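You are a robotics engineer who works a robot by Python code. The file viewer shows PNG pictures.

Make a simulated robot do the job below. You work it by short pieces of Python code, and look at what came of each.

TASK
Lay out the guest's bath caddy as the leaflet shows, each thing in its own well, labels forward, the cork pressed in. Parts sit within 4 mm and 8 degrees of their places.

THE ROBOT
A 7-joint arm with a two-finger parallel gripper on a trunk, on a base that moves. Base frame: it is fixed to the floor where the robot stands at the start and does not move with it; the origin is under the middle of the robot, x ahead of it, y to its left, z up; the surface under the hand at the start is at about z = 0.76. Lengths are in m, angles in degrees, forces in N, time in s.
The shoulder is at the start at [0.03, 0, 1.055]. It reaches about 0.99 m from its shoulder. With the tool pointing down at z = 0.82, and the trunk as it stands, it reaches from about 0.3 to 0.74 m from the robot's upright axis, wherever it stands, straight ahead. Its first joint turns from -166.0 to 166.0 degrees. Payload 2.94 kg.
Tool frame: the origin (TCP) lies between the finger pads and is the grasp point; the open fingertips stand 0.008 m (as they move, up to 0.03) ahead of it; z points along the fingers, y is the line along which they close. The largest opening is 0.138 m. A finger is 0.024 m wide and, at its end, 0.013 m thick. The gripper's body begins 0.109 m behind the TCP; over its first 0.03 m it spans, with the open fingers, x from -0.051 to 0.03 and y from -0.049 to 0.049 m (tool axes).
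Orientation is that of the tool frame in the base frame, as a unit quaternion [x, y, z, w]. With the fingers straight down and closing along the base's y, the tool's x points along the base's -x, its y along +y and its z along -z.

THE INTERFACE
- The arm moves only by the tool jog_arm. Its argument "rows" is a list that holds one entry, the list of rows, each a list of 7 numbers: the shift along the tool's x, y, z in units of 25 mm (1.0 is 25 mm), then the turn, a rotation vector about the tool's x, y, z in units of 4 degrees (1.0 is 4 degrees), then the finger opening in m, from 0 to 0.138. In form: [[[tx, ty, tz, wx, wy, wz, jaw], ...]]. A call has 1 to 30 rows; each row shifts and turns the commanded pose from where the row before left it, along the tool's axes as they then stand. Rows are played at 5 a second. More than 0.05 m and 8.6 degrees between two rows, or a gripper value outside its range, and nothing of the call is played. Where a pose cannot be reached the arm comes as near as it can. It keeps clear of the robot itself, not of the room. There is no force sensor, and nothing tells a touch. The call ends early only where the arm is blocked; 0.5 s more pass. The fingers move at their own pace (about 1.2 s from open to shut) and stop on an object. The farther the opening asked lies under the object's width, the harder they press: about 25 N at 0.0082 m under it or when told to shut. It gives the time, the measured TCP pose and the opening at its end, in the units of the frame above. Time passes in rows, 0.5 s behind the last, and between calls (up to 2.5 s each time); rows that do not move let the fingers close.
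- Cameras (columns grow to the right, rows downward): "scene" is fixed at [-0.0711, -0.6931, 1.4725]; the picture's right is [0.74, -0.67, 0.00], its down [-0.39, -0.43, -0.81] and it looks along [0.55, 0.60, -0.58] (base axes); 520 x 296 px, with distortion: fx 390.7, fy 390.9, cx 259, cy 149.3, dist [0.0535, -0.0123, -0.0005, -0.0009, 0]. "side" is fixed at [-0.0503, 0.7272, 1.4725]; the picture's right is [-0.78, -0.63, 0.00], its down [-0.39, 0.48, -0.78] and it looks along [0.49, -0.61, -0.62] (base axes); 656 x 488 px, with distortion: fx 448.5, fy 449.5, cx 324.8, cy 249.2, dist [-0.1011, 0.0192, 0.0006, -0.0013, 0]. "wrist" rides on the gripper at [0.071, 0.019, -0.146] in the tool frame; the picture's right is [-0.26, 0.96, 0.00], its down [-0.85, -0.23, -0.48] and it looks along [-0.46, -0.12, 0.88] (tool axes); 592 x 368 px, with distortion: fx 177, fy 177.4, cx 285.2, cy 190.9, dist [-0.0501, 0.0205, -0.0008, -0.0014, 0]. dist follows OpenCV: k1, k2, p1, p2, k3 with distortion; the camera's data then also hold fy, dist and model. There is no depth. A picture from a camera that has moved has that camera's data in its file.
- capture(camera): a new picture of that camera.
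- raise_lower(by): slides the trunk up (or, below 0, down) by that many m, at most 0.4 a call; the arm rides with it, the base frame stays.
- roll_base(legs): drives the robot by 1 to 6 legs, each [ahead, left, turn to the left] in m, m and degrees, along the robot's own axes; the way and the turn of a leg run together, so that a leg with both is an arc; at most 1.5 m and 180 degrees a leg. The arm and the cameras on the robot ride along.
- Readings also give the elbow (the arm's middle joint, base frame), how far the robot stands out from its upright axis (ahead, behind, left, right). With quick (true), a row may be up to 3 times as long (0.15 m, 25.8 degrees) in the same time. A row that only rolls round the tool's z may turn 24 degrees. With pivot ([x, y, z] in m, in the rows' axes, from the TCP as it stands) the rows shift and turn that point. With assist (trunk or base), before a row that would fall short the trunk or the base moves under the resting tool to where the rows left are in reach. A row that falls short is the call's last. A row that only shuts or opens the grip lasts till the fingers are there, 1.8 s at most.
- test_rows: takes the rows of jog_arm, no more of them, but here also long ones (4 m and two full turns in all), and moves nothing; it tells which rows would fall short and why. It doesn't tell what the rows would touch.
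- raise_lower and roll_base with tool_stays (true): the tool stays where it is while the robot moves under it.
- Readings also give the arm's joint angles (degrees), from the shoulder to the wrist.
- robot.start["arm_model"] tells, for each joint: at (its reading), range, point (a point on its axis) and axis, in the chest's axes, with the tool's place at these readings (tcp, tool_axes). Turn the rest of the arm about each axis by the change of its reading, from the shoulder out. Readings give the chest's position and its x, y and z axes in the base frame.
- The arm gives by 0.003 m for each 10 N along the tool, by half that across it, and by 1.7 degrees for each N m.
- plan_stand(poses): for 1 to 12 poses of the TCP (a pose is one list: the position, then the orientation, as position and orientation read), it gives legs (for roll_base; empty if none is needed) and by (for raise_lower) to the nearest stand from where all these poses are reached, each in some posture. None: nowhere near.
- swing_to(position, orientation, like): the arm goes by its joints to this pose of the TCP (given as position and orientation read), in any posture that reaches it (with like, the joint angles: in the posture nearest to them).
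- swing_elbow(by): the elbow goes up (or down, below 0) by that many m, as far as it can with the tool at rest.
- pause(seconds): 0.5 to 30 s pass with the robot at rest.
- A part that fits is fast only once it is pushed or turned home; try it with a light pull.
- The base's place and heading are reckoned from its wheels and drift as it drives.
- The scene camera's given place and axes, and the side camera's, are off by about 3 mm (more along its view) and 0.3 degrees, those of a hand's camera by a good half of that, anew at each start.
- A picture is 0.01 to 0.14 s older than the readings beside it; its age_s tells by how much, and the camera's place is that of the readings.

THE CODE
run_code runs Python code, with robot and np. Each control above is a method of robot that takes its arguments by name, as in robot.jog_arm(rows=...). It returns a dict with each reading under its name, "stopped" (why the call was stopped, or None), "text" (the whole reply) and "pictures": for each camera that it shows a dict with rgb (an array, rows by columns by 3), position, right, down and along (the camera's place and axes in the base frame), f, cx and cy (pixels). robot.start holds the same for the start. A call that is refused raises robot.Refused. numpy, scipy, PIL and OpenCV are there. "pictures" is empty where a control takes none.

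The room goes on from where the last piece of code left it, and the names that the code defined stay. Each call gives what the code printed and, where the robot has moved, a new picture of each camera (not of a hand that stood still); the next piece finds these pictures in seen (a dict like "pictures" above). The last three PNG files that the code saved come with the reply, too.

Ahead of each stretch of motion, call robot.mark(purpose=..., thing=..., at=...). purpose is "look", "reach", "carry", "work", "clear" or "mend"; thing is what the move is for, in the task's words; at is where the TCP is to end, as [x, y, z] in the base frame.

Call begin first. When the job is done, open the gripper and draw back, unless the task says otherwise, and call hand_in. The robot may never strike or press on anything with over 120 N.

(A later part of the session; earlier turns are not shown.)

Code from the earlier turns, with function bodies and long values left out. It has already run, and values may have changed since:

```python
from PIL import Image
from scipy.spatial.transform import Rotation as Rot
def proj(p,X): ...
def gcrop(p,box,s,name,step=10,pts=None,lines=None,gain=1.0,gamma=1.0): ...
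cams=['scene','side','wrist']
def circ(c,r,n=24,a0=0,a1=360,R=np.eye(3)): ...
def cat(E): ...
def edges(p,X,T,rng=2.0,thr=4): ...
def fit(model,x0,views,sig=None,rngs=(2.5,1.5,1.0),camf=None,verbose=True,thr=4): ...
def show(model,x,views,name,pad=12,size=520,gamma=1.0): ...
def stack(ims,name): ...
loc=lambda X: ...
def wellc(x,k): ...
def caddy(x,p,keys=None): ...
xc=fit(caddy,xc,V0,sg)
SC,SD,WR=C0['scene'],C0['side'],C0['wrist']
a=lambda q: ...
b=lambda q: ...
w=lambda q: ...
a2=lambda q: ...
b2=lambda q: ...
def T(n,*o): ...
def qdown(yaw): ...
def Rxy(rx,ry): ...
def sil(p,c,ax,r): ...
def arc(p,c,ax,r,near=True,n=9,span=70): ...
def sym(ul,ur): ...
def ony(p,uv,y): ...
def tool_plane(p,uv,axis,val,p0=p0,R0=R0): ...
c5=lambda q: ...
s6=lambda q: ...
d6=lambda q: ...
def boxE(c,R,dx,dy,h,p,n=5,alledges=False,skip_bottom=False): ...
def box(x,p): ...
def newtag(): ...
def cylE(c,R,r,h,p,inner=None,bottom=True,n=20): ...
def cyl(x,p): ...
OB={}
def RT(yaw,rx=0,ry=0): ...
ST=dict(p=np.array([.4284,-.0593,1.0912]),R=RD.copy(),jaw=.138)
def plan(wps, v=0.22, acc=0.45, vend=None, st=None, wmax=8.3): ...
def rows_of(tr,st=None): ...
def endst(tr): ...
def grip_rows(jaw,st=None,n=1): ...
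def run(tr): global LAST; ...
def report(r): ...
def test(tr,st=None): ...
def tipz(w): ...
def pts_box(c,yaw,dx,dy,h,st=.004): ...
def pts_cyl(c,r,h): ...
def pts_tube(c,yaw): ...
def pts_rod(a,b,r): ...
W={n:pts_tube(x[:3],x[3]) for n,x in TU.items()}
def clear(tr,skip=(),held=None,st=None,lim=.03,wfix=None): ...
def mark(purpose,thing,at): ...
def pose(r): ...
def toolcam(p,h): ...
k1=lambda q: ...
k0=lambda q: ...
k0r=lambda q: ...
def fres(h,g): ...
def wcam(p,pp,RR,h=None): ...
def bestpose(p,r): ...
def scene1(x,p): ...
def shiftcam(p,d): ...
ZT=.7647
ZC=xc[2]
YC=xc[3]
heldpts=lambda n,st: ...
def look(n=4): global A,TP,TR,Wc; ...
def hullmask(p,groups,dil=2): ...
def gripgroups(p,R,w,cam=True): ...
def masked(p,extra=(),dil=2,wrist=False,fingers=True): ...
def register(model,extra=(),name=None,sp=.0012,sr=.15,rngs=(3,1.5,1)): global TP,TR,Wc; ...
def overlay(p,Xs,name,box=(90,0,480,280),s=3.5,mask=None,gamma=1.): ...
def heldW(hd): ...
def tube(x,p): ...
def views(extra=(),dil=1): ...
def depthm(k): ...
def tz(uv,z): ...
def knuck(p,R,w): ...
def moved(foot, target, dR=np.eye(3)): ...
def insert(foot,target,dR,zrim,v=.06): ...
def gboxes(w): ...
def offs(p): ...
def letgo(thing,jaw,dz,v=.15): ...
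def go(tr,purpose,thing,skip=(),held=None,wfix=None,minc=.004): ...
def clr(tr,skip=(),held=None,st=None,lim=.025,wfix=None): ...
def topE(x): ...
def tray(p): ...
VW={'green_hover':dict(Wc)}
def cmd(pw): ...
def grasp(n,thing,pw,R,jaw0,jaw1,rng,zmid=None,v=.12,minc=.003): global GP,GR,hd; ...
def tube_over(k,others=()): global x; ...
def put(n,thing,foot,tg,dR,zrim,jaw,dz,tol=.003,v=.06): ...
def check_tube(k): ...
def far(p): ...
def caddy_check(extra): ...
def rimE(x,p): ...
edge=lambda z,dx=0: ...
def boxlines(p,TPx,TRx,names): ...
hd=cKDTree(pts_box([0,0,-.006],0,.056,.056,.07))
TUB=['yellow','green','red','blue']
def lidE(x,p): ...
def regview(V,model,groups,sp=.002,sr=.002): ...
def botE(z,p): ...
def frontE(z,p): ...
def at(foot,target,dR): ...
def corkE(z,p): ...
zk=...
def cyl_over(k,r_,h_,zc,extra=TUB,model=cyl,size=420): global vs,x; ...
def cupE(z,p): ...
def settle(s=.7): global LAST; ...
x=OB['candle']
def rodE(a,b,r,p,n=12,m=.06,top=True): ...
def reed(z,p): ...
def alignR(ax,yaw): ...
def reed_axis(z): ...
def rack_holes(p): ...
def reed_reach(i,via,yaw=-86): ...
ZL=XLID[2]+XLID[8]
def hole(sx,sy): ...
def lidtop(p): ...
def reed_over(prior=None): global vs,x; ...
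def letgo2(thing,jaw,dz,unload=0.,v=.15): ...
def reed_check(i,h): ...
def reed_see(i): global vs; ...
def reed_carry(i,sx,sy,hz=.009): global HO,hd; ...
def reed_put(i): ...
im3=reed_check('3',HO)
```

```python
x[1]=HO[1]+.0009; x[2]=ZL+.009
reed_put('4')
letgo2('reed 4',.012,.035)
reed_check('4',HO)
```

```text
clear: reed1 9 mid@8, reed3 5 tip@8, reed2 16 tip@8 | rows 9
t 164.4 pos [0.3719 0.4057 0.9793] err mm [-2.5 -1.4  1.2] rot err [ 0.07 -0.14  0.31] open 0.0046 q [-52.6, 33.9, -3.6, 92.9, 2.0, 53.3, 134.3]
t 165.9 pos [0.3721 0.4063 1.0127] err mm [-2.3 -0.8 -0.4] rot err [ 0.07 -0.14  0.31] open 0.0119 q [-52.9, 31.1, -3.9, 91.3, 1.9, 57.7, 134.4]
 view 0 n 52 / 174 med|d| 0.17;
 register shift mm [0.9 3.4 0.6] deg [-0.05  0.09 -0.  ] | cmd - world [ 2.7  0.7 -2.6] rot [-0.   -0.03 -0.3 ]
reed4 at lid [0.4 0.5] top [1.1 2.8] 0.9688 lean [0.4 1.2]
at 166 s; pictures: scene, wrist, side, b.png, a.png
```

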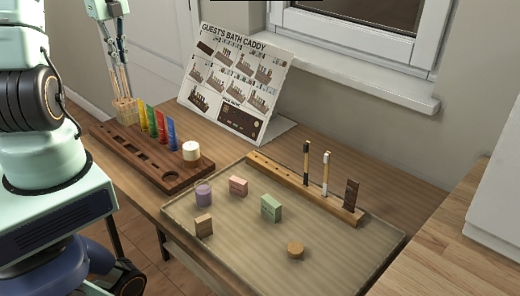

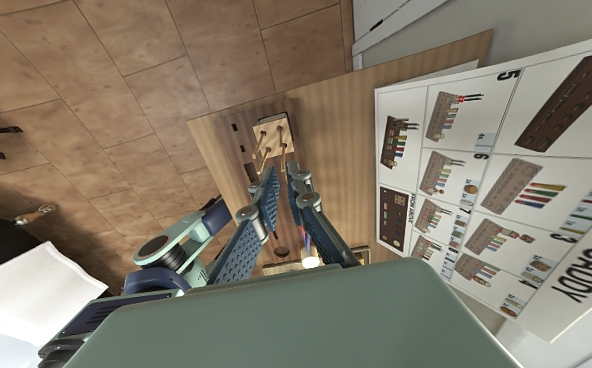

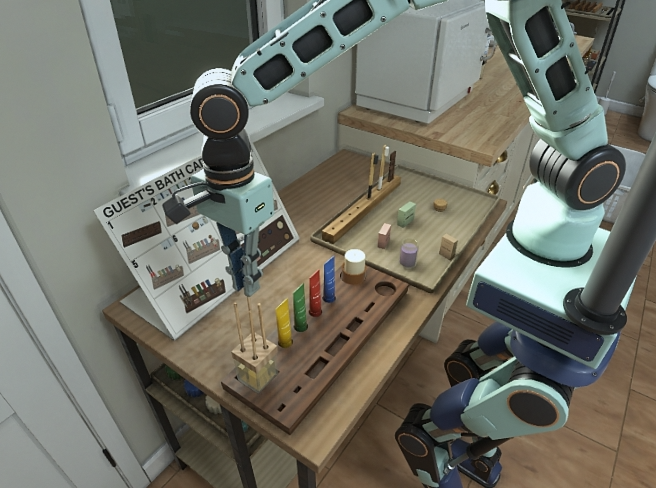

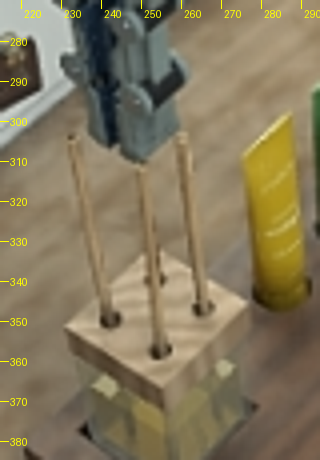

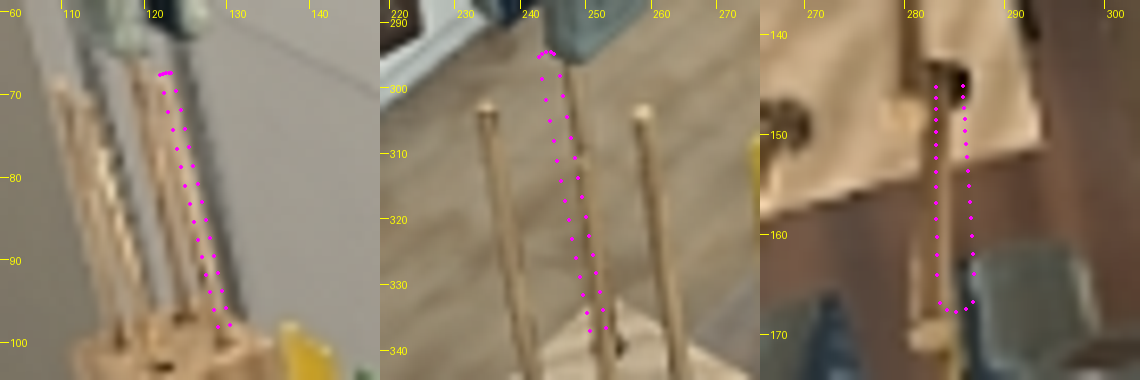

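```python
W['reed4']=pts_rod(hole(1,-1),hole(1,-1)+[-.002,-.002,.11],.0025)
o=OB['salts']; h=np.array([o[0]+.05,o[1],.88]); h=h+offs(h)
go(plan([dict(p=[.375,.33,1.025],r=.05),dict(p=[h[0],h[1]+.03,.97],R=RT(YC-4),jaw=.06,r=.08),dict(p=h)],v=.24),'reach','bath salts jar')
mark('reach','bath salts jar',h-[.05,0,0]); LAST=robot.roll_base(legs=[[-.05,0,0]]); print(LAST['text'])
look(4); pm,Rm=bestpose(A['wrist'],LAST); ST['p']=pm.copy(); print(np.degrees(Rot.from_matrix(Rm@ST['R'].T).as_rotvec()).round(2))
register(lambda p:tray(p)+caddy(xc,p),[W[n] for n in TUB+['cup','candle']],None,sp=.003,sr=.3,rngs=(4,2,1))
def jarE(z,p):
    c=np.array(z[:3]); R=Rxy(z[3],z[4]); ax=R[:,2]
    return cylE(c,R,z[5],z[6],p)+[circ(c+ax*z[8],z[7],20,R=R),arc(p,c+ax*z[9],ax,z[7],span=60)]
vs=views(); x=fit(jarE,[o[0],o[1],ZT,0,0,.022,.066,.0185,.046,.005],[SC,SD,vs[2],VW['cup_hover'],VW['cup_over']],[.002,.002,.0003,.01,.01,.001,.002,.001,.004,.002],thr=2); print(x.round(4),TP.round(4))
show(jarE,x,[vs[2],VW['cup_hover'],VW['cup_over']],'a.png',size=460,pad=6)
```

```text
clear: reed1 21 tip@0, reed3 23 tip@0, reed4 17 tip@0 | rows 15
t 169.3 pos [ 0.37   -0.0493  0.8794] err mm [-2.4  0.3  1.2] rot err [-0.23  0.34  0.13] open 0.0599 q [4.7, 25.2, -4.3, 133.4, 4.3, 21.7, -12.6]
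clock: 170.4
position: [0.3203, -0.0501, 0.8788]
orientation: [-0.001, 1.0, -0.002, -0.002]
opening: 0.0599
joint angles: [4.6, 25.2, -4.3, 133.4, 4.3, 21.6, -12.5]
elbow: [0.1638, -0.016, 1.4642]
trunk travel left (down, up): [-0.373, 0.081]
robot x, y, heading: [-0.0516, 0.0005, 0.2]
stands out: [0.421, 0.283, 0.283, 0.283]
chest position: [-0.0495, -0.0005, 1.1531]
chest axes: [[1.0, 0.0035, 0.0002], [-0.0035, 1.0, 0.0], [-0.0002, 0.0, 1.0]]
[-0.27  0.14  0.16]
 view 0 n 127 / 334 med|d| 0.21;
 register shift mm [-0.2  1.4 -0.6] deg [-0.01  0.   -0.04] | cmd - world [ 1.4  2.1 -1.6] rot [ 0.28 -0.14 -0.12]
 view 0 n 62 / 68 med|d| 0.17; view 1 n 63 / 68 med|d| 0.25; view 2 n 63 / 68 med|d| 0.49; view 3 n 62 / 68 med|d| 0.24; view 4 n 60 / 68 med|d| 0.29;
[ 0.3213 -0.0516  0.7647  0.0007  0.0006  0.0205  0.0643  0.0193  0.0467  0.0031] [ 0.3191 -0.0524  0.8804]
at 170 s; pictures: scene, wrist, side, a.png
```

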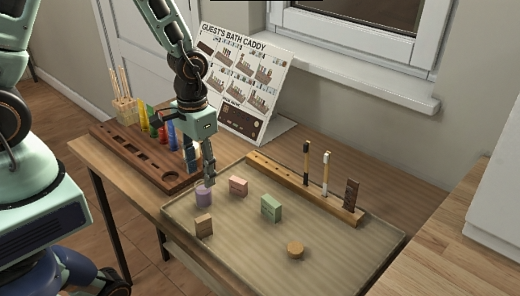

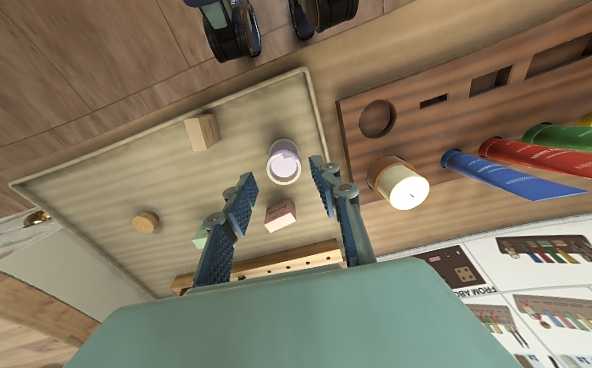

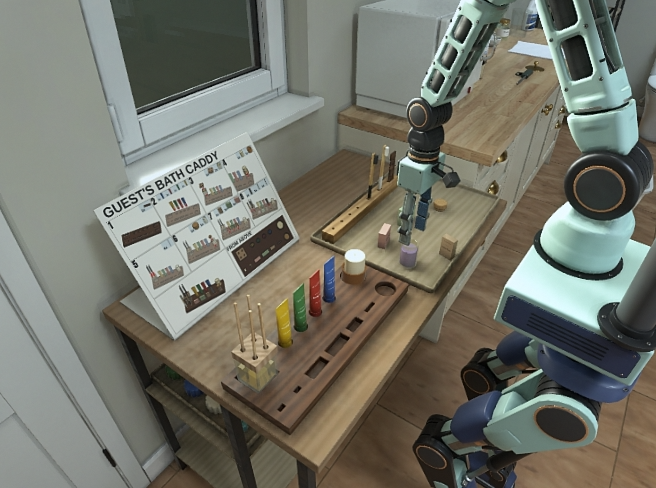

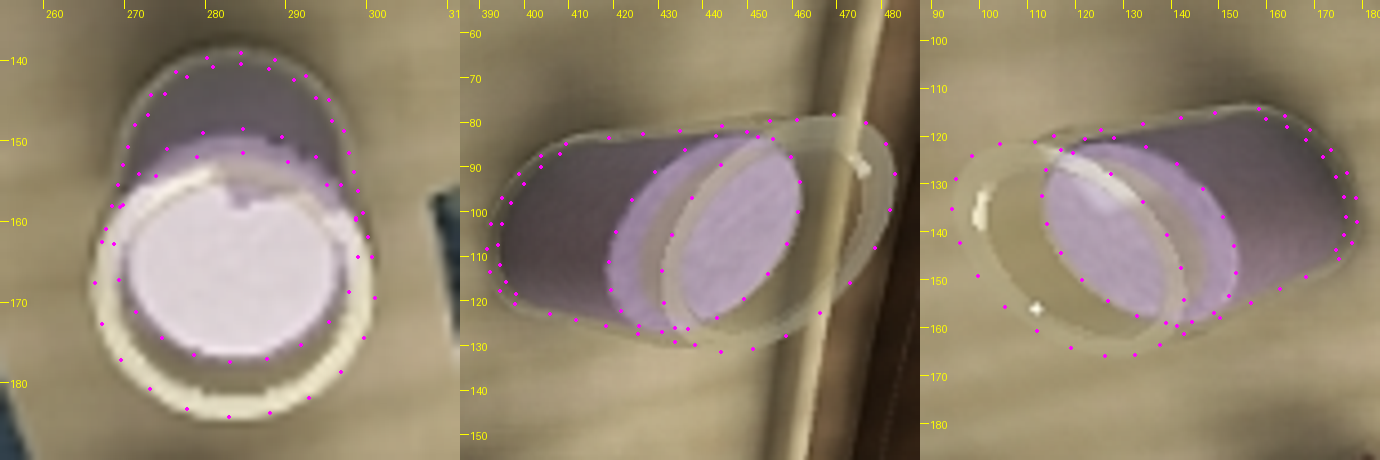

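```python
XJ=x.copy(); OFF=np.array([.0012,.0035,-.002]); W['salts']=pts_cyl([x[0],x[1],ZT],.022,.065)
grasp('salts','bath salts jar',[x[0]-.0005,x[1],.8245],RT(0),.056,.034,(.041,.046),zmid=.866)
zc=.8245-ZT; t=wellc(xc,'SW'); hov=t+offs(t)+[0,0,.010+zc]; p=ST['p']
go(plan([dict(p=p+[0,0,.06],r=.04),dict(p=[hov[0],hov[1]-.003,.89],R=RT(YC),r=.035),dict(p=hov)],v=.18,acc=.35),'carry','bath salts jar',skip=['salts'],held=hd,wfix=.044)
look(); register(lambda p:caddy(xc,p),[heldW(hd)]+[W[n] for n in TUB+['cup','candle']])
vs=views([]); c0=TP+TR@[0,0,zc]
def jarE(z,p):
    c=np.array(z[:3]); R=Rxy(z[3],z[4]); ax=R[:,2]
    return cylE(c,R,z[10],.045,p)[1:]+[circ(c+ax*z[6],z[5],24,R=R),circ(c+ax*z[6],z[7],20,R=R)]
x=fit(jarE,[*c0,0,0,.0205,.0645,.017,0,0,.0217],vs,[.002,.0007,.001,.7,.7,.0003,.0005,.001,1,1,.0003],thr=2); print('foot - well',((x[:3]-t)*1e3).round(1),x[3:].round(4),'expected',((c0-t)*1e3).round(1))
show(jarE,x,vs,'a.png',size=440,pad=8)
```

```text
clear:  | rows 4
t 172.2 pos [ 0.3226 -0.0504  0.8234] err mm [ 0.5 -0.9  0.5] rot err [-0.34  0.34  0.23] open 0.043 q [6.1, 34.8, -2.6, 132.2, 5.3, 13.2, -13.3]
clear: caddy/held 10 @7 | rows 8
t 174.2 pos [0.3047 0.0799 0.8518] err mm [ 0.5  0.5 -1.3] rot err [-0.24  0.34  0.15] open 0.043 q [-16.4, 29.2, -3.0, 134.8, 4.4, 16.3, 5.7]
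 view 0 n 122 / 274 med|d| 0.20;
 register shift mm [0.2 1.8 0.1] deg [-0.22  0.06 -0.04] | cmd - world [ 0.4  0.9 -0.4] rot [ 0.5  -0.29 -0.1 ]
 view 0 n 12 / 63 med|d| 0.13; view 1 n 14 / 63 med|d| 0.17; view 2 n 48 / 63 med|d| 0.10;
foot - well [1.2 0.6 9.1] [-0.4519  0.1019  0.0205  0.0645  0.0169  0.      0.      0.0218] expected [0.5 0.7 8.9]
at 174 s; pictures: scene, wrist, side, a.png
```

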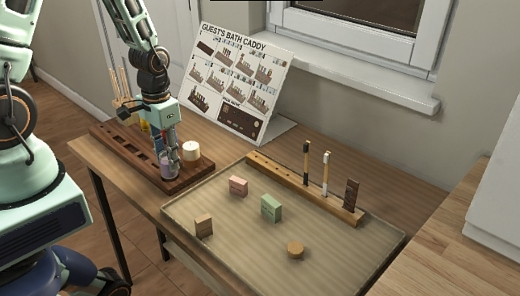

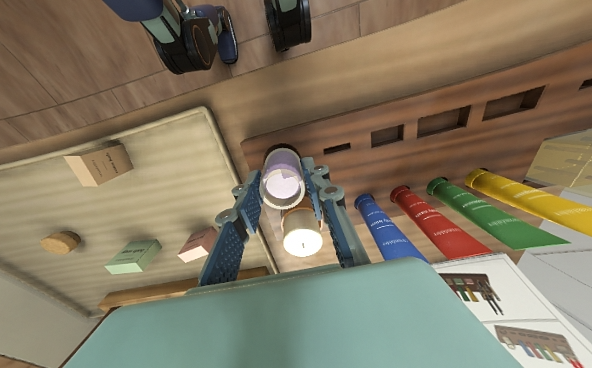

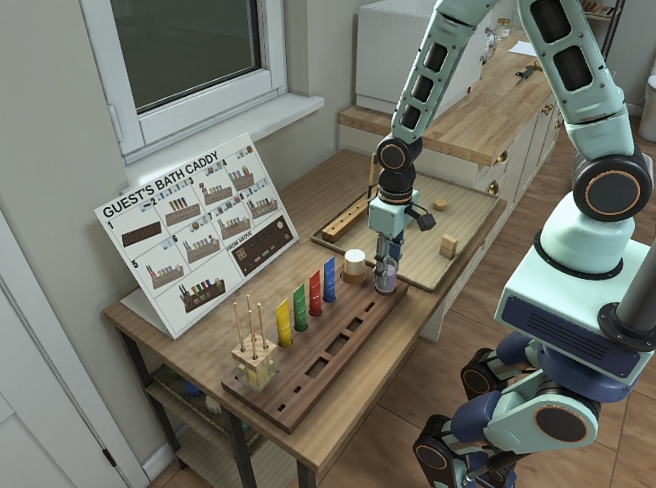

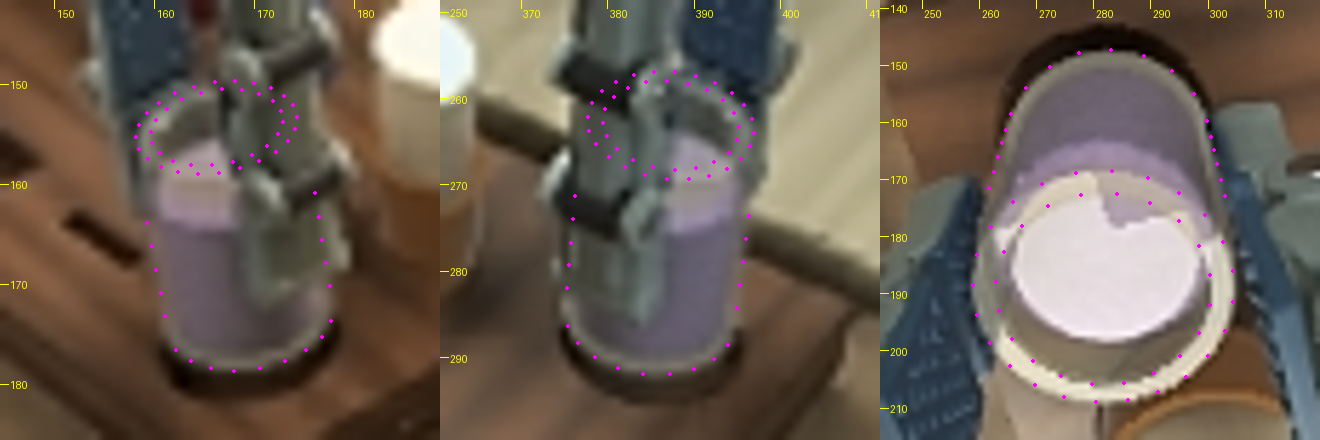

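```python
x[0]-=.0002
put('salts','bath salts jar',x[:3],t-[0,0,.014],np.eye(3),ZC,.056,.05)
W['salts']=pts_cyl(t-[0,0,.0145],.022,.065)
look(6); register(lambda p:caddy(xc,p),[W[n] for n in TUB+['cup','candle','salts']])
vs=views([]); XJ=fit(jarE,[t[0],t[1],.7705,0,0,.0205,.0645,.017,0,0,.0218],vs,[.001,.001,.001,.05,.05,.0002,.0002,.0005,1,1,.0002],thr=2); print('jar',((XJ[:3]-t)*1e3).round(1),XJ[5:8].round(4)); VW['jar_done']=dict(Wc)
im1=show(jarE,XJ,vs,None,size=380,pad=8)
h=np.array([zk[0],zk[1],.832]); h=h+offs(h)
go(plan([dict(p=[.315,.03,.91],r=.04),dict(p=[h[0]-.003,h[1]+.02,.90],R=RT(0),jaw=.054,r=.06),dict(p=h)],v=.24),'reach','cork')
look(6); register(lambda p:tray(p),[],None,sp=.0015,sr=.15); vs=views([])
def corkE(z,p):
    c=np.array([z[0],z[1],ZT]); I=np.eye(3); return cylE(c+[0,0,z[4]],I,z[2],z[5],p)+[arc(p,c,I[2],z[3],span=45)]
zk=fit(lambda z,p:corkE(z,p)[:1],zk,[vs[2],VW['lid_hover'],VW['red_hover']],[.001,.001,.001,1e-5,1e-5,.001],thr=2,rngs=(2,1.2)); print('cork',zk.round(4),'TP',TP.round(4))
stack([im1,show(corkE,zk,[vs[2],A['scene'],A['side']],None,size=380,pad=5,gamma=.8)],'a.png')
```

```text
t 175.2 pos [0.3018 0.079  0.8313] err mm [-1.4  0.3  1.3] rot err [-0.24  0.34  0.15] open 0.043 q [-15.7, 32.8, -2.3, 134.7, 4.7, 12.8, 5.3]
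t 176.8 pos [0.3038 0.0786 0.8805] err mm [ 0.6 -0.1  0.5] rot err [-0.35  0.1   0.15] open 0.0564 q [-17.1, 24.0, -3.8, 135.4, 3.7, 20.9, 6.2]
 view 0 n 127 / 274 med|d| 0.18;
 register shift mm [-0.1  2.5  0.1] deg [-0.19  0.1   0.05] | cmd - world [ 1.   1.1 -2.6] rot [ 0.54 -0.16 -0.26]
 view 0 n 36 / 63 med|d| 0.46; view 1 n 30 / 63 med|d| 0.40; view 2 n 60 / 63 med|d| 0.17;
jar [ -0.   -0.3 -13.5] [0.0207 0.0645 0.017 ]
clear: salts 19 tip@0, cork 18 tip@11 | rows 12
t 179.7 pos [ 0.3739 -0.3193  0.8294] err mm [-1.  -0.8 -0.7] rot err [-0.23  0.34  0.  ] open 0.0546 q [35.3, 46.8, -5.0, 99.9, 6.1, 33.6, -43.6]
 view 0 n 40 / 60 med|d| 0.13;
 register shift mm [-0.5  0.1  0.1] deg [0.05 0.04 0.01] | cmd - world [ 2.7  3.5 -1.1] rot [ 0.16 -0.32  0.01]
 view 0 n 20 / 20 med|d| 0.24; view 1 n 20 / 20 med|d| 0.16; view 2 n 20 / 20 med|d| 0.19;
cork [ 0.3737 -0.3218  0.0186  0.0155  0.0096  0.0121] TP [ 0.3722 -0.322   0.8312]
at 180 s; pictures: scene, wrist, side, a.png
```

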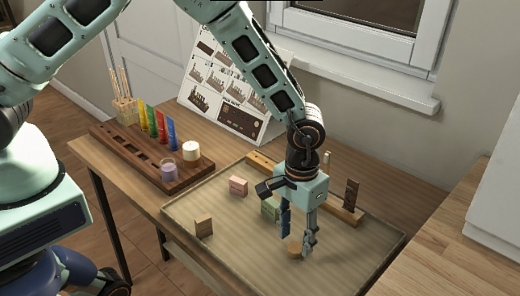

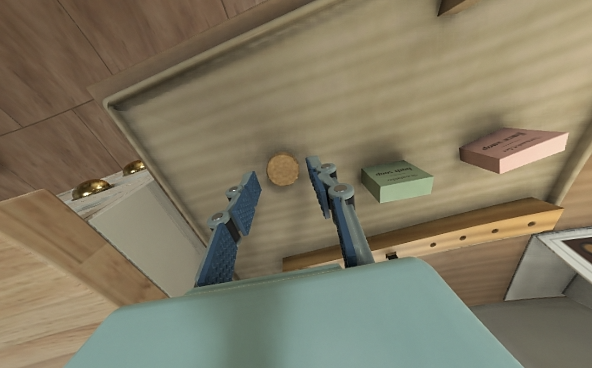

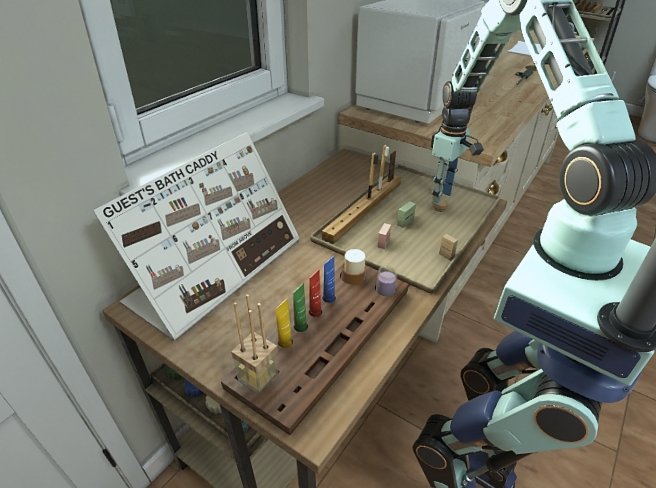

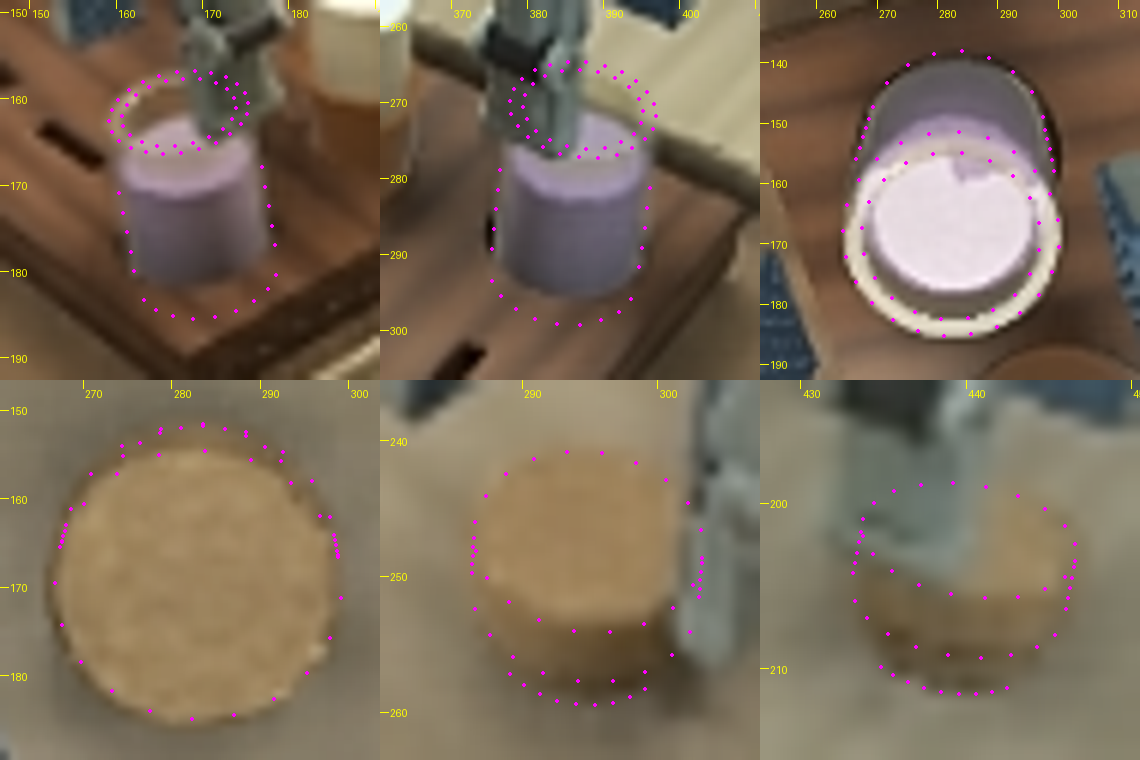

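```python
W['cork']=np.r_[pts_cyl([zk[0],zk[1],ZT+.01],.019,.012),pts_cyl([zk[0],zk[1],ZT],.016,.01)]
grasp('cork','cork',[zk[0],zk[1],.7772+.0295],RT(0),.050,.026,(.034,.041),zmid=.822)
zc=.8067-ZT; mouth=np.array([XJ[0],XJ[1],XJ[2]+XJ[6]]); hov=mouth+offs(mouth)+[0,-.001,.008+zc]; p=ST['p']
go(plan([dict(p=p+[0,0,.09],r=.06),dict(p=[hov[0]+.002,hov[1]-.01,.925],R=RT(YC),r=.04),dict(p=hov)],v=.24),'carry','cork',skip=['cork'],held=hd,wfix=.038)
def corkH(z,p):
    c=np.array(z[:3]); R=Rxy(z[3],z[4]); ax=R[:,2]; return cylE(c+ax*z[7],R,z[5],z[8],p,n=24)+[arc(p,c,ax,z[6],span=40,n=5)]
def cork_see(plug=True):
    global x,vs,c0
    look(6); register(lambda p:caddy(xc,p),[heldW(hd)]+[W[n] for n in TUB+['cup','candle','salts']])
    vs=views([]); c0=TP+TR@[0,0,zc]; m=lambda z,p:corkH(z,p)[:(5 if plug and p['f']>200 else 4)]
    x=fit(m,[*c0,0,0,.0188,.016,.0097,.012],vs,[.002,.0007,.002,2,2,.0003,.0007,.0001,.0003],thr=2); print('plug end - mouth',((x[:3]-mouth)*1e3).round(1),x[3:].round(4),'expected',((c0-mouth)*1e3).round(1),'in tool',(TR.T@(x[:3]-TP)).round(4))
    ims=[]
    for p in vs:
        c=proj(p,mouth+[0,0,.005]); s_=32 if p['f']<200 else 17; bx=(c[0]-s_,c[1]-s_,c[0]+s_,c[1]+s_)
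        ims.append((gcrop(p,bx,200/s_,None,step=0),gcrop(p,bx,200/s_,None,step=0,pts=np.r_[proj(p,cat(m(x,p))[0]),proj(p,circ(mouth,.0207,16)[0])])))
    im=Image.new('RGB',(1200,800))
    for k,(a_,b_) in enumerate(ims): im.paste(a_,(400*k,0)); im.paste(b_,(400*k,400))
    im.save('a.png')
cork_see()
```

```text
clear:  | rows 3
t 181.7 pos [ 0.3768 -0.3198  0.8071] err mm [ 0.4 -1.4  1.5] rot err [-0.23  0.34  0.  ] open 0.0381 q [35.5, 49.9, -4.7, 98.6, 6.2, 31.8, -43.5]
clear: salts/held 9 @12, salts 21 tip@12 | rows 13
t 184.7 pos [0.3033 0.0778 0.8836] err mm [-0.9 -0.2 -0.8] rot err [-0.12  0.23  0.15] open 0.0381 q [-14.4, 23.4, -1.2, 135.2, 1.0, 21.6, 8.4]
 view 0 n 126 / 274 med|d| 0.21;
 register shift mm [0.6 2.8 0.5] deg [-0.22  0.08  0.  ] | cmd - world [ 0.5  1.  -1.5] rot [ 0.36 -0.25 -0.19]
 view 0 n 7 / 48 med|d| 0.17; view 1 n 10 / 48 med|d| 0.47; view 2 n 28 / 43 med|d| 0.22;
plug end - mouth [0.1 0.  8.2] [1.1082 0.5418 0.0184 0.0159 0.0097 0.012 ] expected [ 0.5 -0.1  8. ] in tool [0.0005 0.0002 0.0418]
at 185 s; pictures: scene, wrist, side, a.png
```

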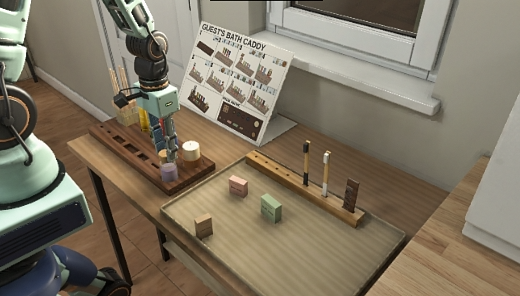

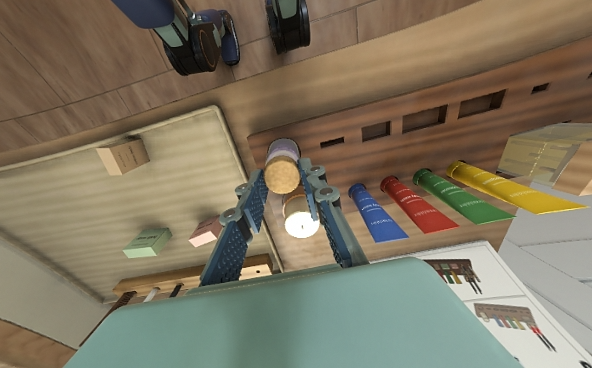

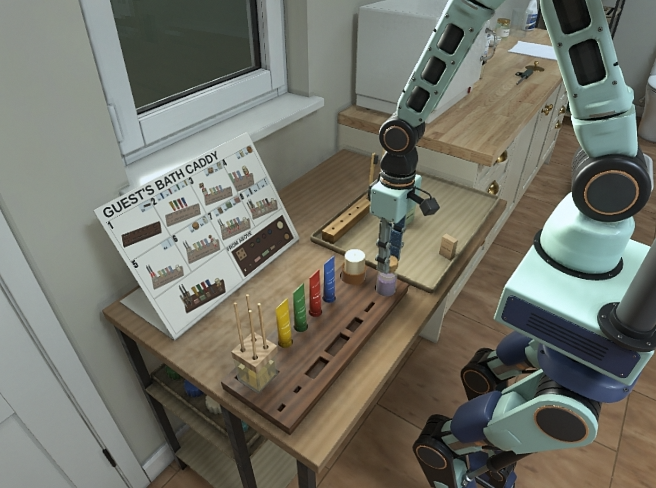

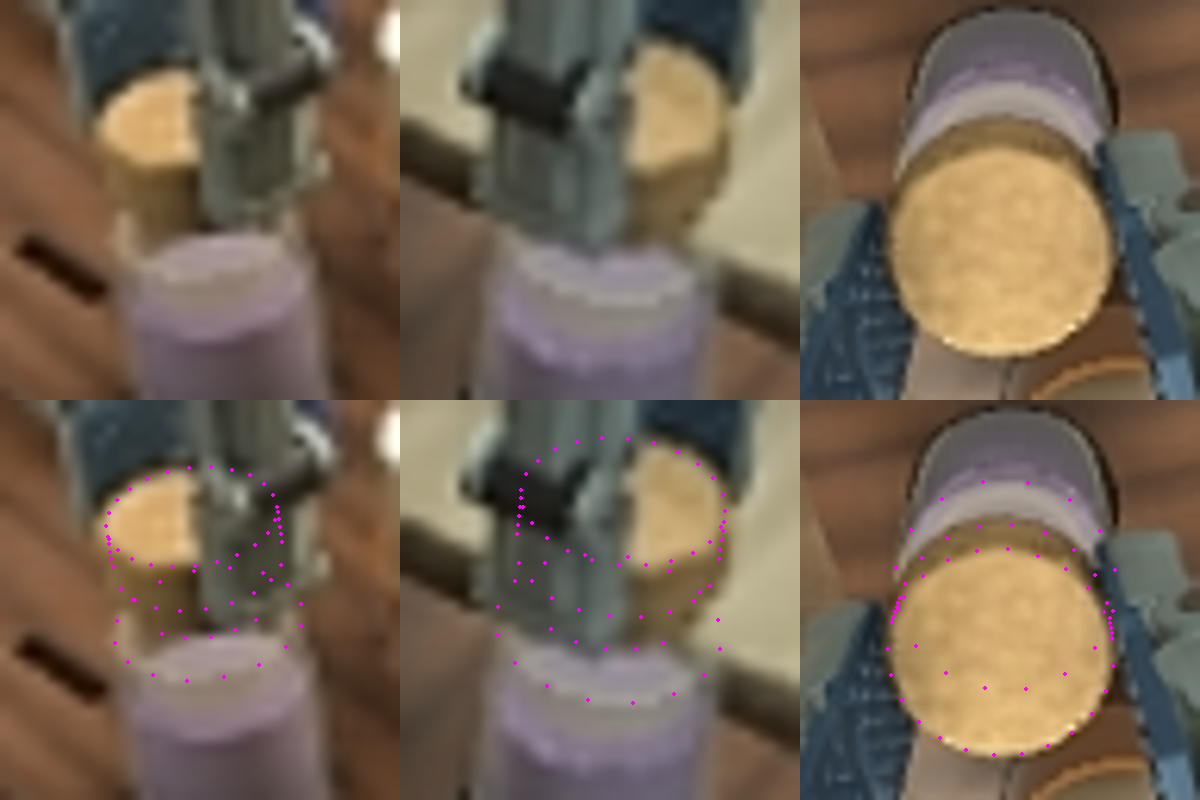

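```python
d0=ST['p']-TP
tr=insert(x[:3]-[.0004,0,0],mouth-[0,0,.004],np.eye(3),mouth[2],v=.03); mark('carry','cork',tr[-1][0]); run(tr)
cork_see(False); print('load mm',((ST['p']-TP-d0)*1e3).round(1))
```

```text
t 185.7 pos [0.306  0.0776 0.8724] err mm [ 1.5 -0.4  0.2] rot err [-0.12  0.11  0.15] open 0.0381 q [-14.2, 25.5, -1.0, 135.2, 1.1, 19.5, 8.3]
 view 0 n 126 / 274 med|d| 0.18;
 register shift mm [-0.6  2.6  0.1] deg [-0.21  0.13  0.05] | cmd - world [ 0.6  1.3 -2.2] rot [ 0.35 -0.25 -0.21]
 view 0 n 10 / 43 med|d| 0.50; view 1 n 10 / 43 med|d| 0.49; view 2 n 28 / 43 med|d| 0.18;
plug end - mouth [ 2.7 -0.6 -8.2] [ 1.1431 -0.4016  0.0187  0.016   0.0097  0.0121] expected [ 0.7 -0.5 -3.5] in tool [-0.002  -0.0003  0.0467]
load mm [ 0.2  0.3 -0.7]
at 186 s; pictures: scene, wrist, side, a.png
```

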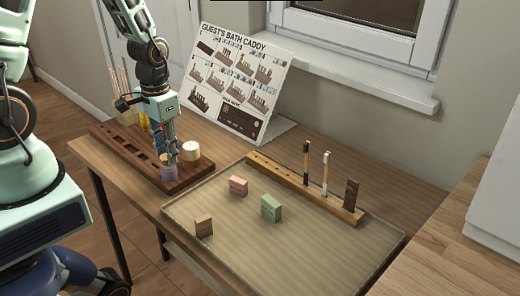

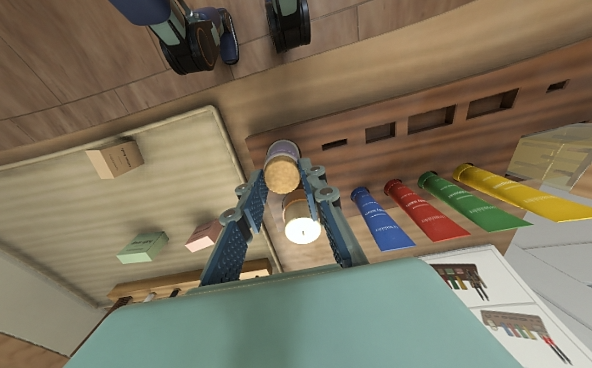

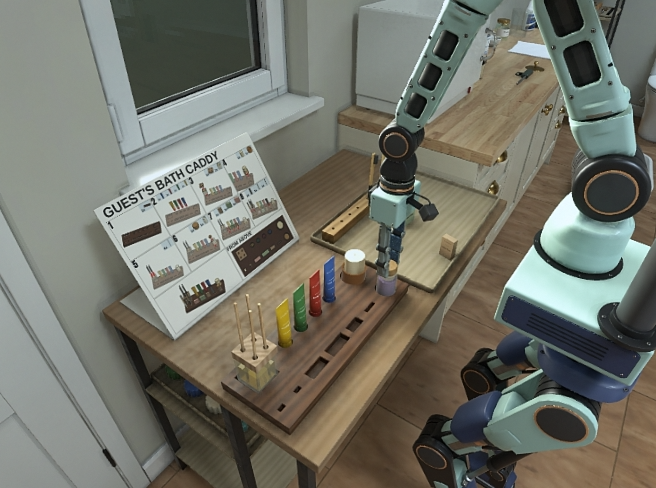

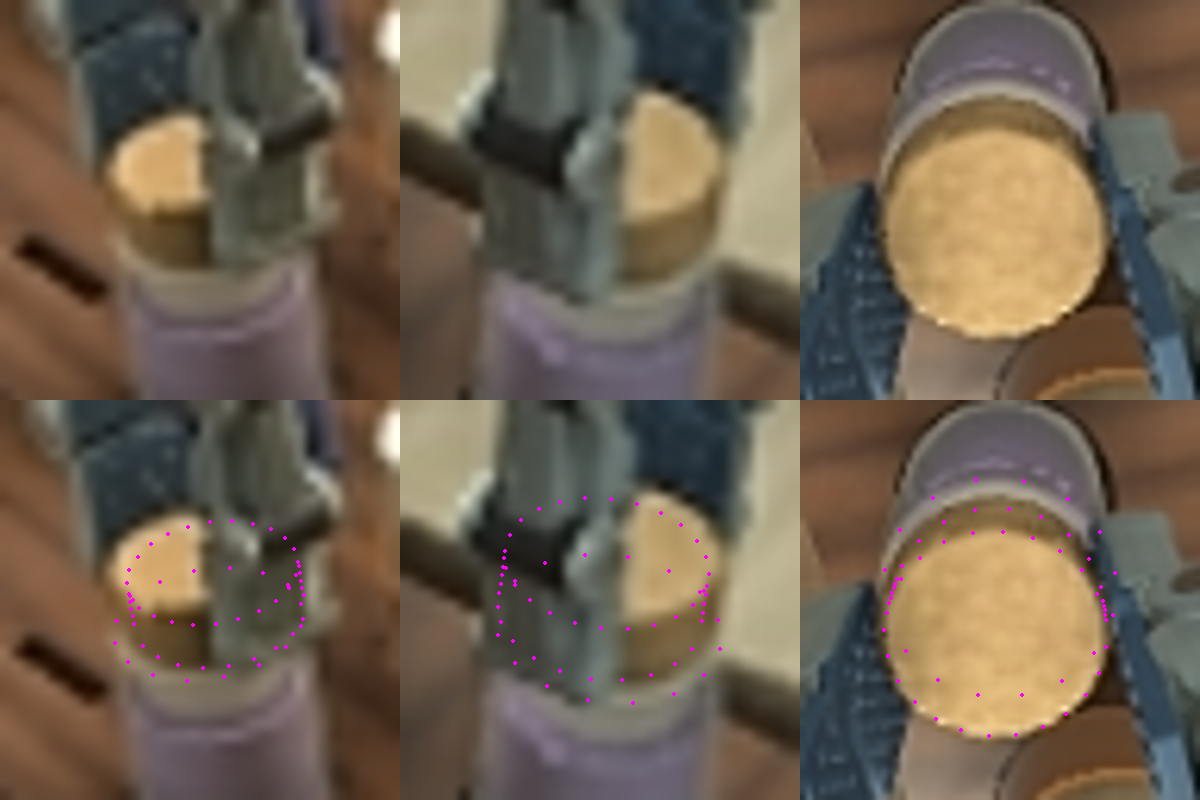

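```python
pre=dict(A['wrist']); p=ST['p'].copy(); P_entered=p.copy()
tr=plan([dict(p=p-[0,0,.0137])],v=.02,acc=.1); tr+=tr[-1:]
mark('work','cork',tr[-1][0]); run(tr)
look(6); register(lambda p:caddy(xc,p),[heldW(hd)]+[W[n] for n in TUB+['cup','candle','salts']])
c0=TP+TR@[0,0,zc]; print('plug end - mouth',((c0-mouth)*1e3).round(1),'load mm',((ST['p']-TP-d0)*1e3).round(1))
im=Image.new('RGB',(1200,800))
im.paste(gcrop(pre,(250,135,314,199),6.25,None,step=0),(0,0)); im.paste(gcrop(A['wrist'],(250,135,314,199),6.25,None,step=0),(400,0))
for k,c in enumerate(['scene','side']):
    u=proj(A[c],mouth); im.paste(gcrop(A[c],(u[0]-17,u[1]-17,u[0]+17,u[1]+17),11.7,None,step=0),(400*k,400))
im.crop((0,0,800,800)).save('a.png')
```

```text
t 186.8 pos [0.3048 0.0779 0.8673] err mm [ 0.3 -0.1  8.8] rot err [ 0.   -0.11  0.03] open 0.0381 q [-14.0, 26.7, -0.9, 135.0, 1.2, 18.4, 8.2]
 view 0 n 119 / 274 med|d| 0.18;
 register shift mm [0.2 3.3 0.4] deg [-0.24  0.13  0.04] | cmd - world [  0.4   0.9 -10.2] rot [ 0.29  0.03 -0.14]
plug end - mouth [ 1.2  0.  -9.3] load mm [-0.1 -0.1 -8.7]
at 187 s; pictures: scene, wrist, side, a.png
```

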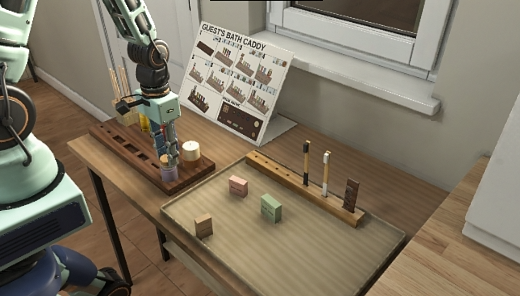

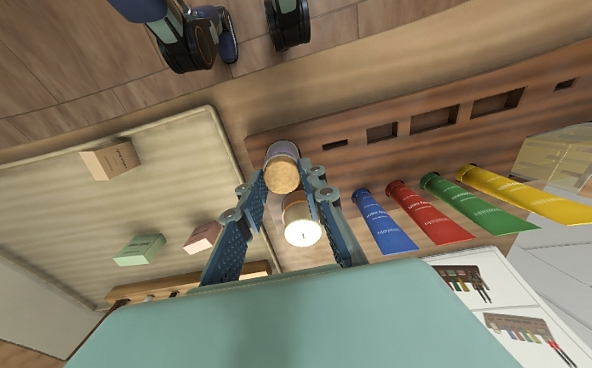

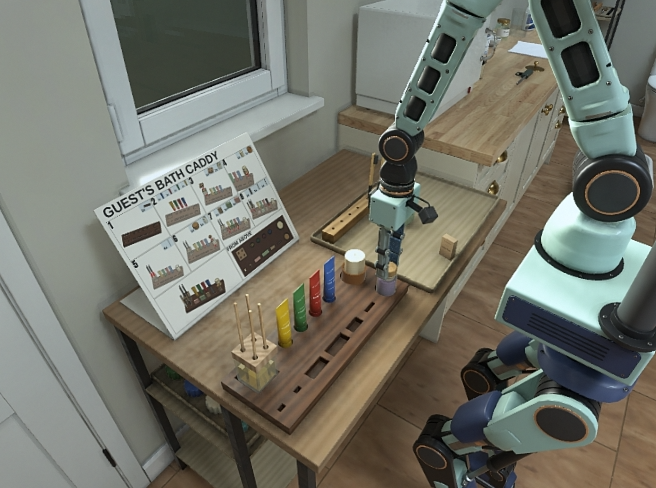

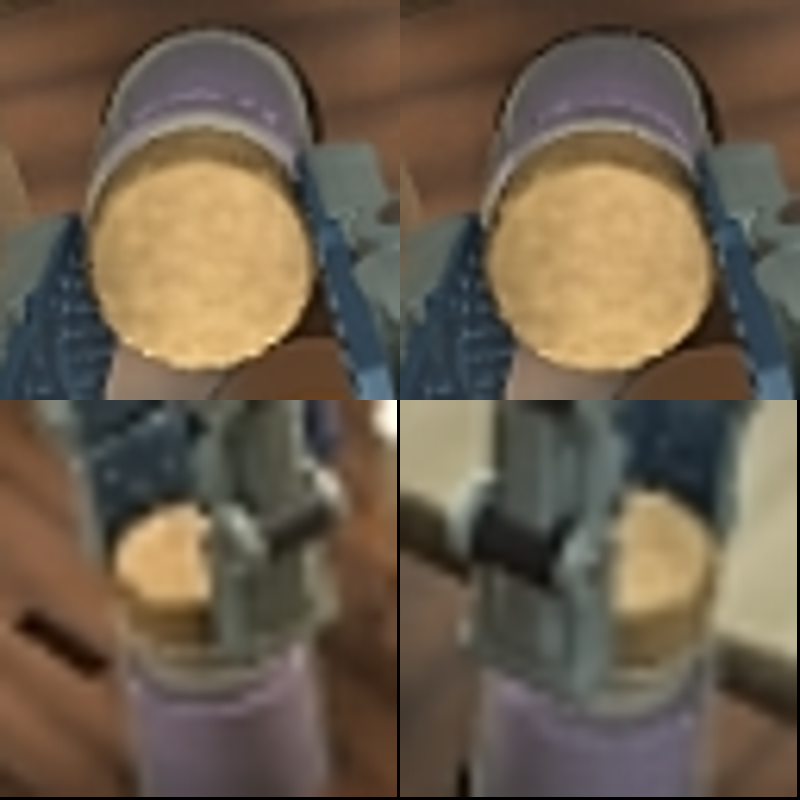

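```python
pre={c:dict(A[c]) for c in cams}; p=ST['p'].copy()
tr=plan([dict(p=p+[0,0,.0132])],v=.03,acc=.15); mark('work','cork',tr[-1][0]); run(tr)
look(6); register(lambda p:caddy(xc,p),[heldW(hd)]+[W[n] for n in TUB+['cup','candle','salts']])
c0=TP+TR@[0,0,zc]; print('plug end - old mouth',((c0-mouth)*1e3).round(1),'load mm',((ST['p']-TP-d0)*1e3).round(1))
im=Image.new('RGB',(1200,800))
for j,S_ in enumerate([pre,A]):
    im.paste(gcrop(S_['wrist'],(250,135,314,199),6.25,None,step=0),(800,400*j))
    for k,c in enumerate(['scene','side']):
        u=proj(A[c],mouth); im.paste(gcrop(S_[c],(u[0]-20,u[1]-14,u[0]+20,u[1]+26),10,None,step=5),(400*k,400*j))
im.save('a.png')
```

```text
t 187.9 pos [0.3048 0.0776 0.8722] err mm [ 0.3 -0.4  0.5] rot err [-0.12  0.11  0.03] open 0.0381 q [-14.1, 25.4, -1.0, 135.3, 1.1, 19.4, 8.2]
 view 0 n 126 / 274 med|d| 0.18;
 register shift mm [0.4 2.4 0.2] deg [-0.24  0.16  0.09] | cmd - world [ 1.1  1.8 -2.2] rot [ 0.35 -0.21 -0.22]
plug end - old mouth [ 0.3 -0.9 -4. ] load mm [ 0.6  0.8 -0.7]
at 188 s; pictures: scene, wrist, side, a.png
```

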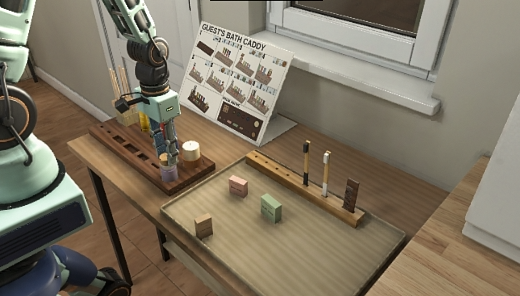

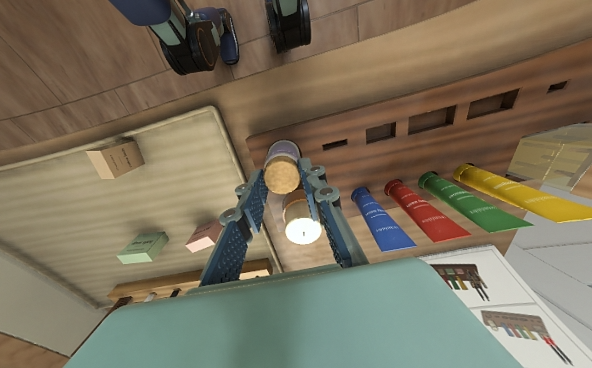

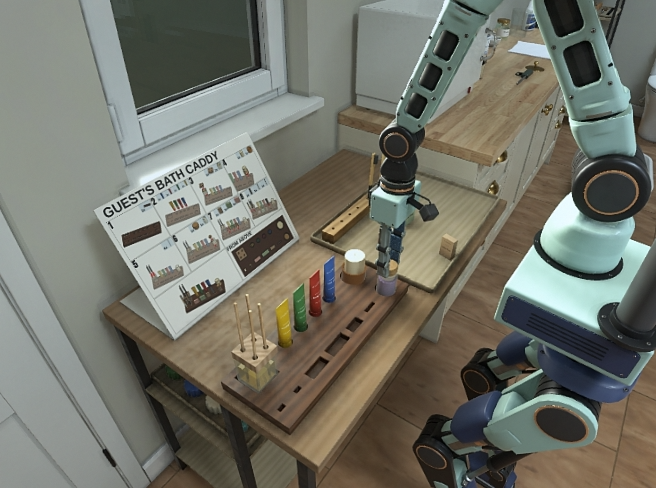

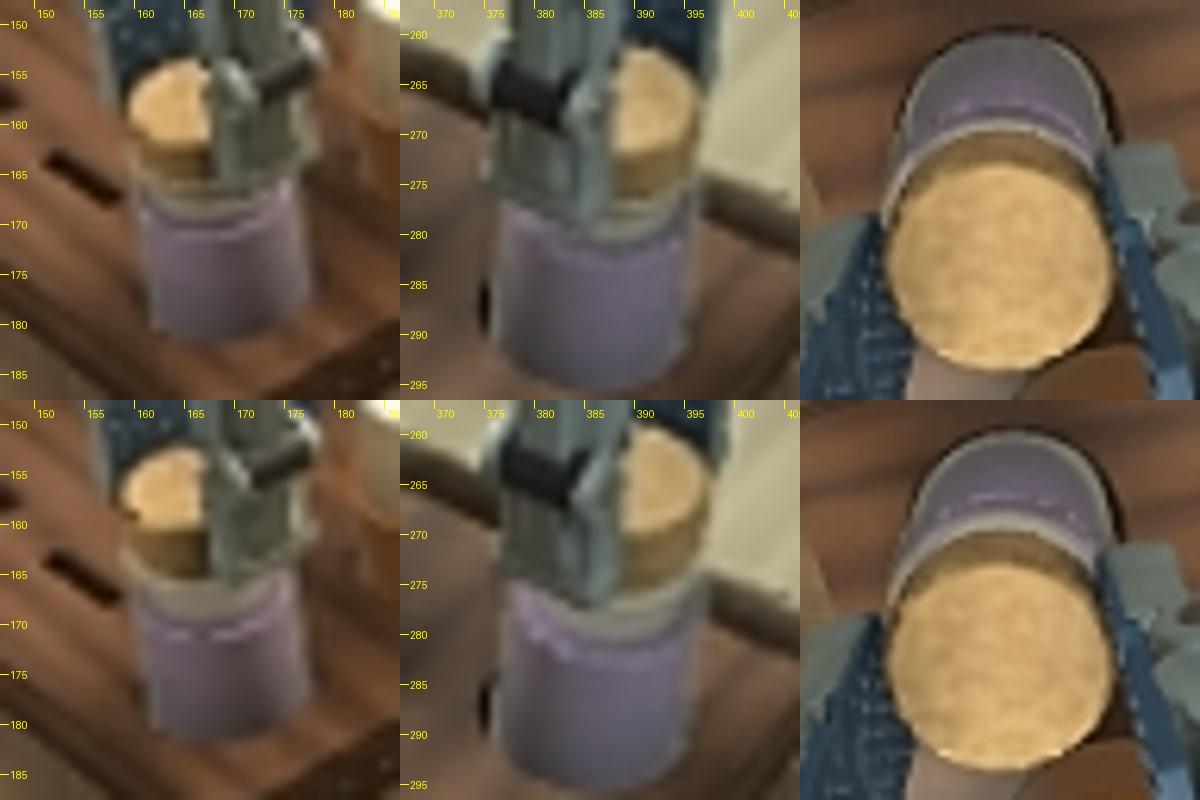

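```python
p=ST['p']-[.0003,-.0003,.002]; mark('mend','cork',p)
run([(p,ST['R'],ST['jaw']),(p,ST['R'],.047)])
look(8); register(lambda p:caddy(xc,p),[heldW(hd)]+[W[n] for n in TUB+['cup','candle','salts']])
def corktop(z,p): return [circ(np.array(z[:3]),.0184,32)]
def cork_height():
    vs=[masked(A['scene'],[],0),masked(A['side'],[],0),masked(Wc,[],0,wrist=True)]
    z=fit(corktop,[mouth[0],mouth[1],mouth[2]+.013],vs,[.0004,.0004,.003],thr=3,rngs=(1.5,1)); print('cork top - mouth',((z-mouth)*1e3).round(1),fit.sd.round(4))
    im=Image.new('RGB',(1200,400)); im.paste(gcrop(A['wrist'],(250,130,314,194),6.25,None,step=0,pts=proj(Wc,corktop(z,0)[0][0])),(800,0))
    for k,c in enumerate(['scene','side']):
        u=proj(A[c],mouth); im.paste(gcrop(A[c],(u[0]-20,u[1]-14,u[0]+20,u[1]+26),10,None,step=5,pts=proj(A[c],corktop(z,0)[0][0][::2])),(400*k,0))
    im.save('a.png'); return z
zt=cork_height(); print('tips above mouth',(TP[2]-.030-mouth[2])*1e3)
```

```text
t 189.0 pos [0.3047 0.0786 0.8697] err mm [0.5 0.3 0. ] rot err [-0.24  0.22  0.03] open 0.0464 q [-14.3, 25.9, -1.0, 135.3, 1.1, 19.0, 8.4]
 view 0 n 122 / 274 med|d| 0.18;
 register shift mm [-0.1  1.6  0.5] deg [-0.22  0.05  0.05] | cmd - world [ 1.5  1.3 -2.2] rot [ 0.41 -0.19 -0.18]
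 view 0 n 9 / 32 med|d| 0.21; view 1 n 10 / 32 med|d| 0.21; view 2 n 32 / 32 med|d| 0.24;
cork top - mouth [ 0.3 -0.3 13. ] [0.0002 0.0001 0.0004]
tips above mouth 6.0031942467239086
at 189 s; pictures: scene, wrist, side, a.png
```

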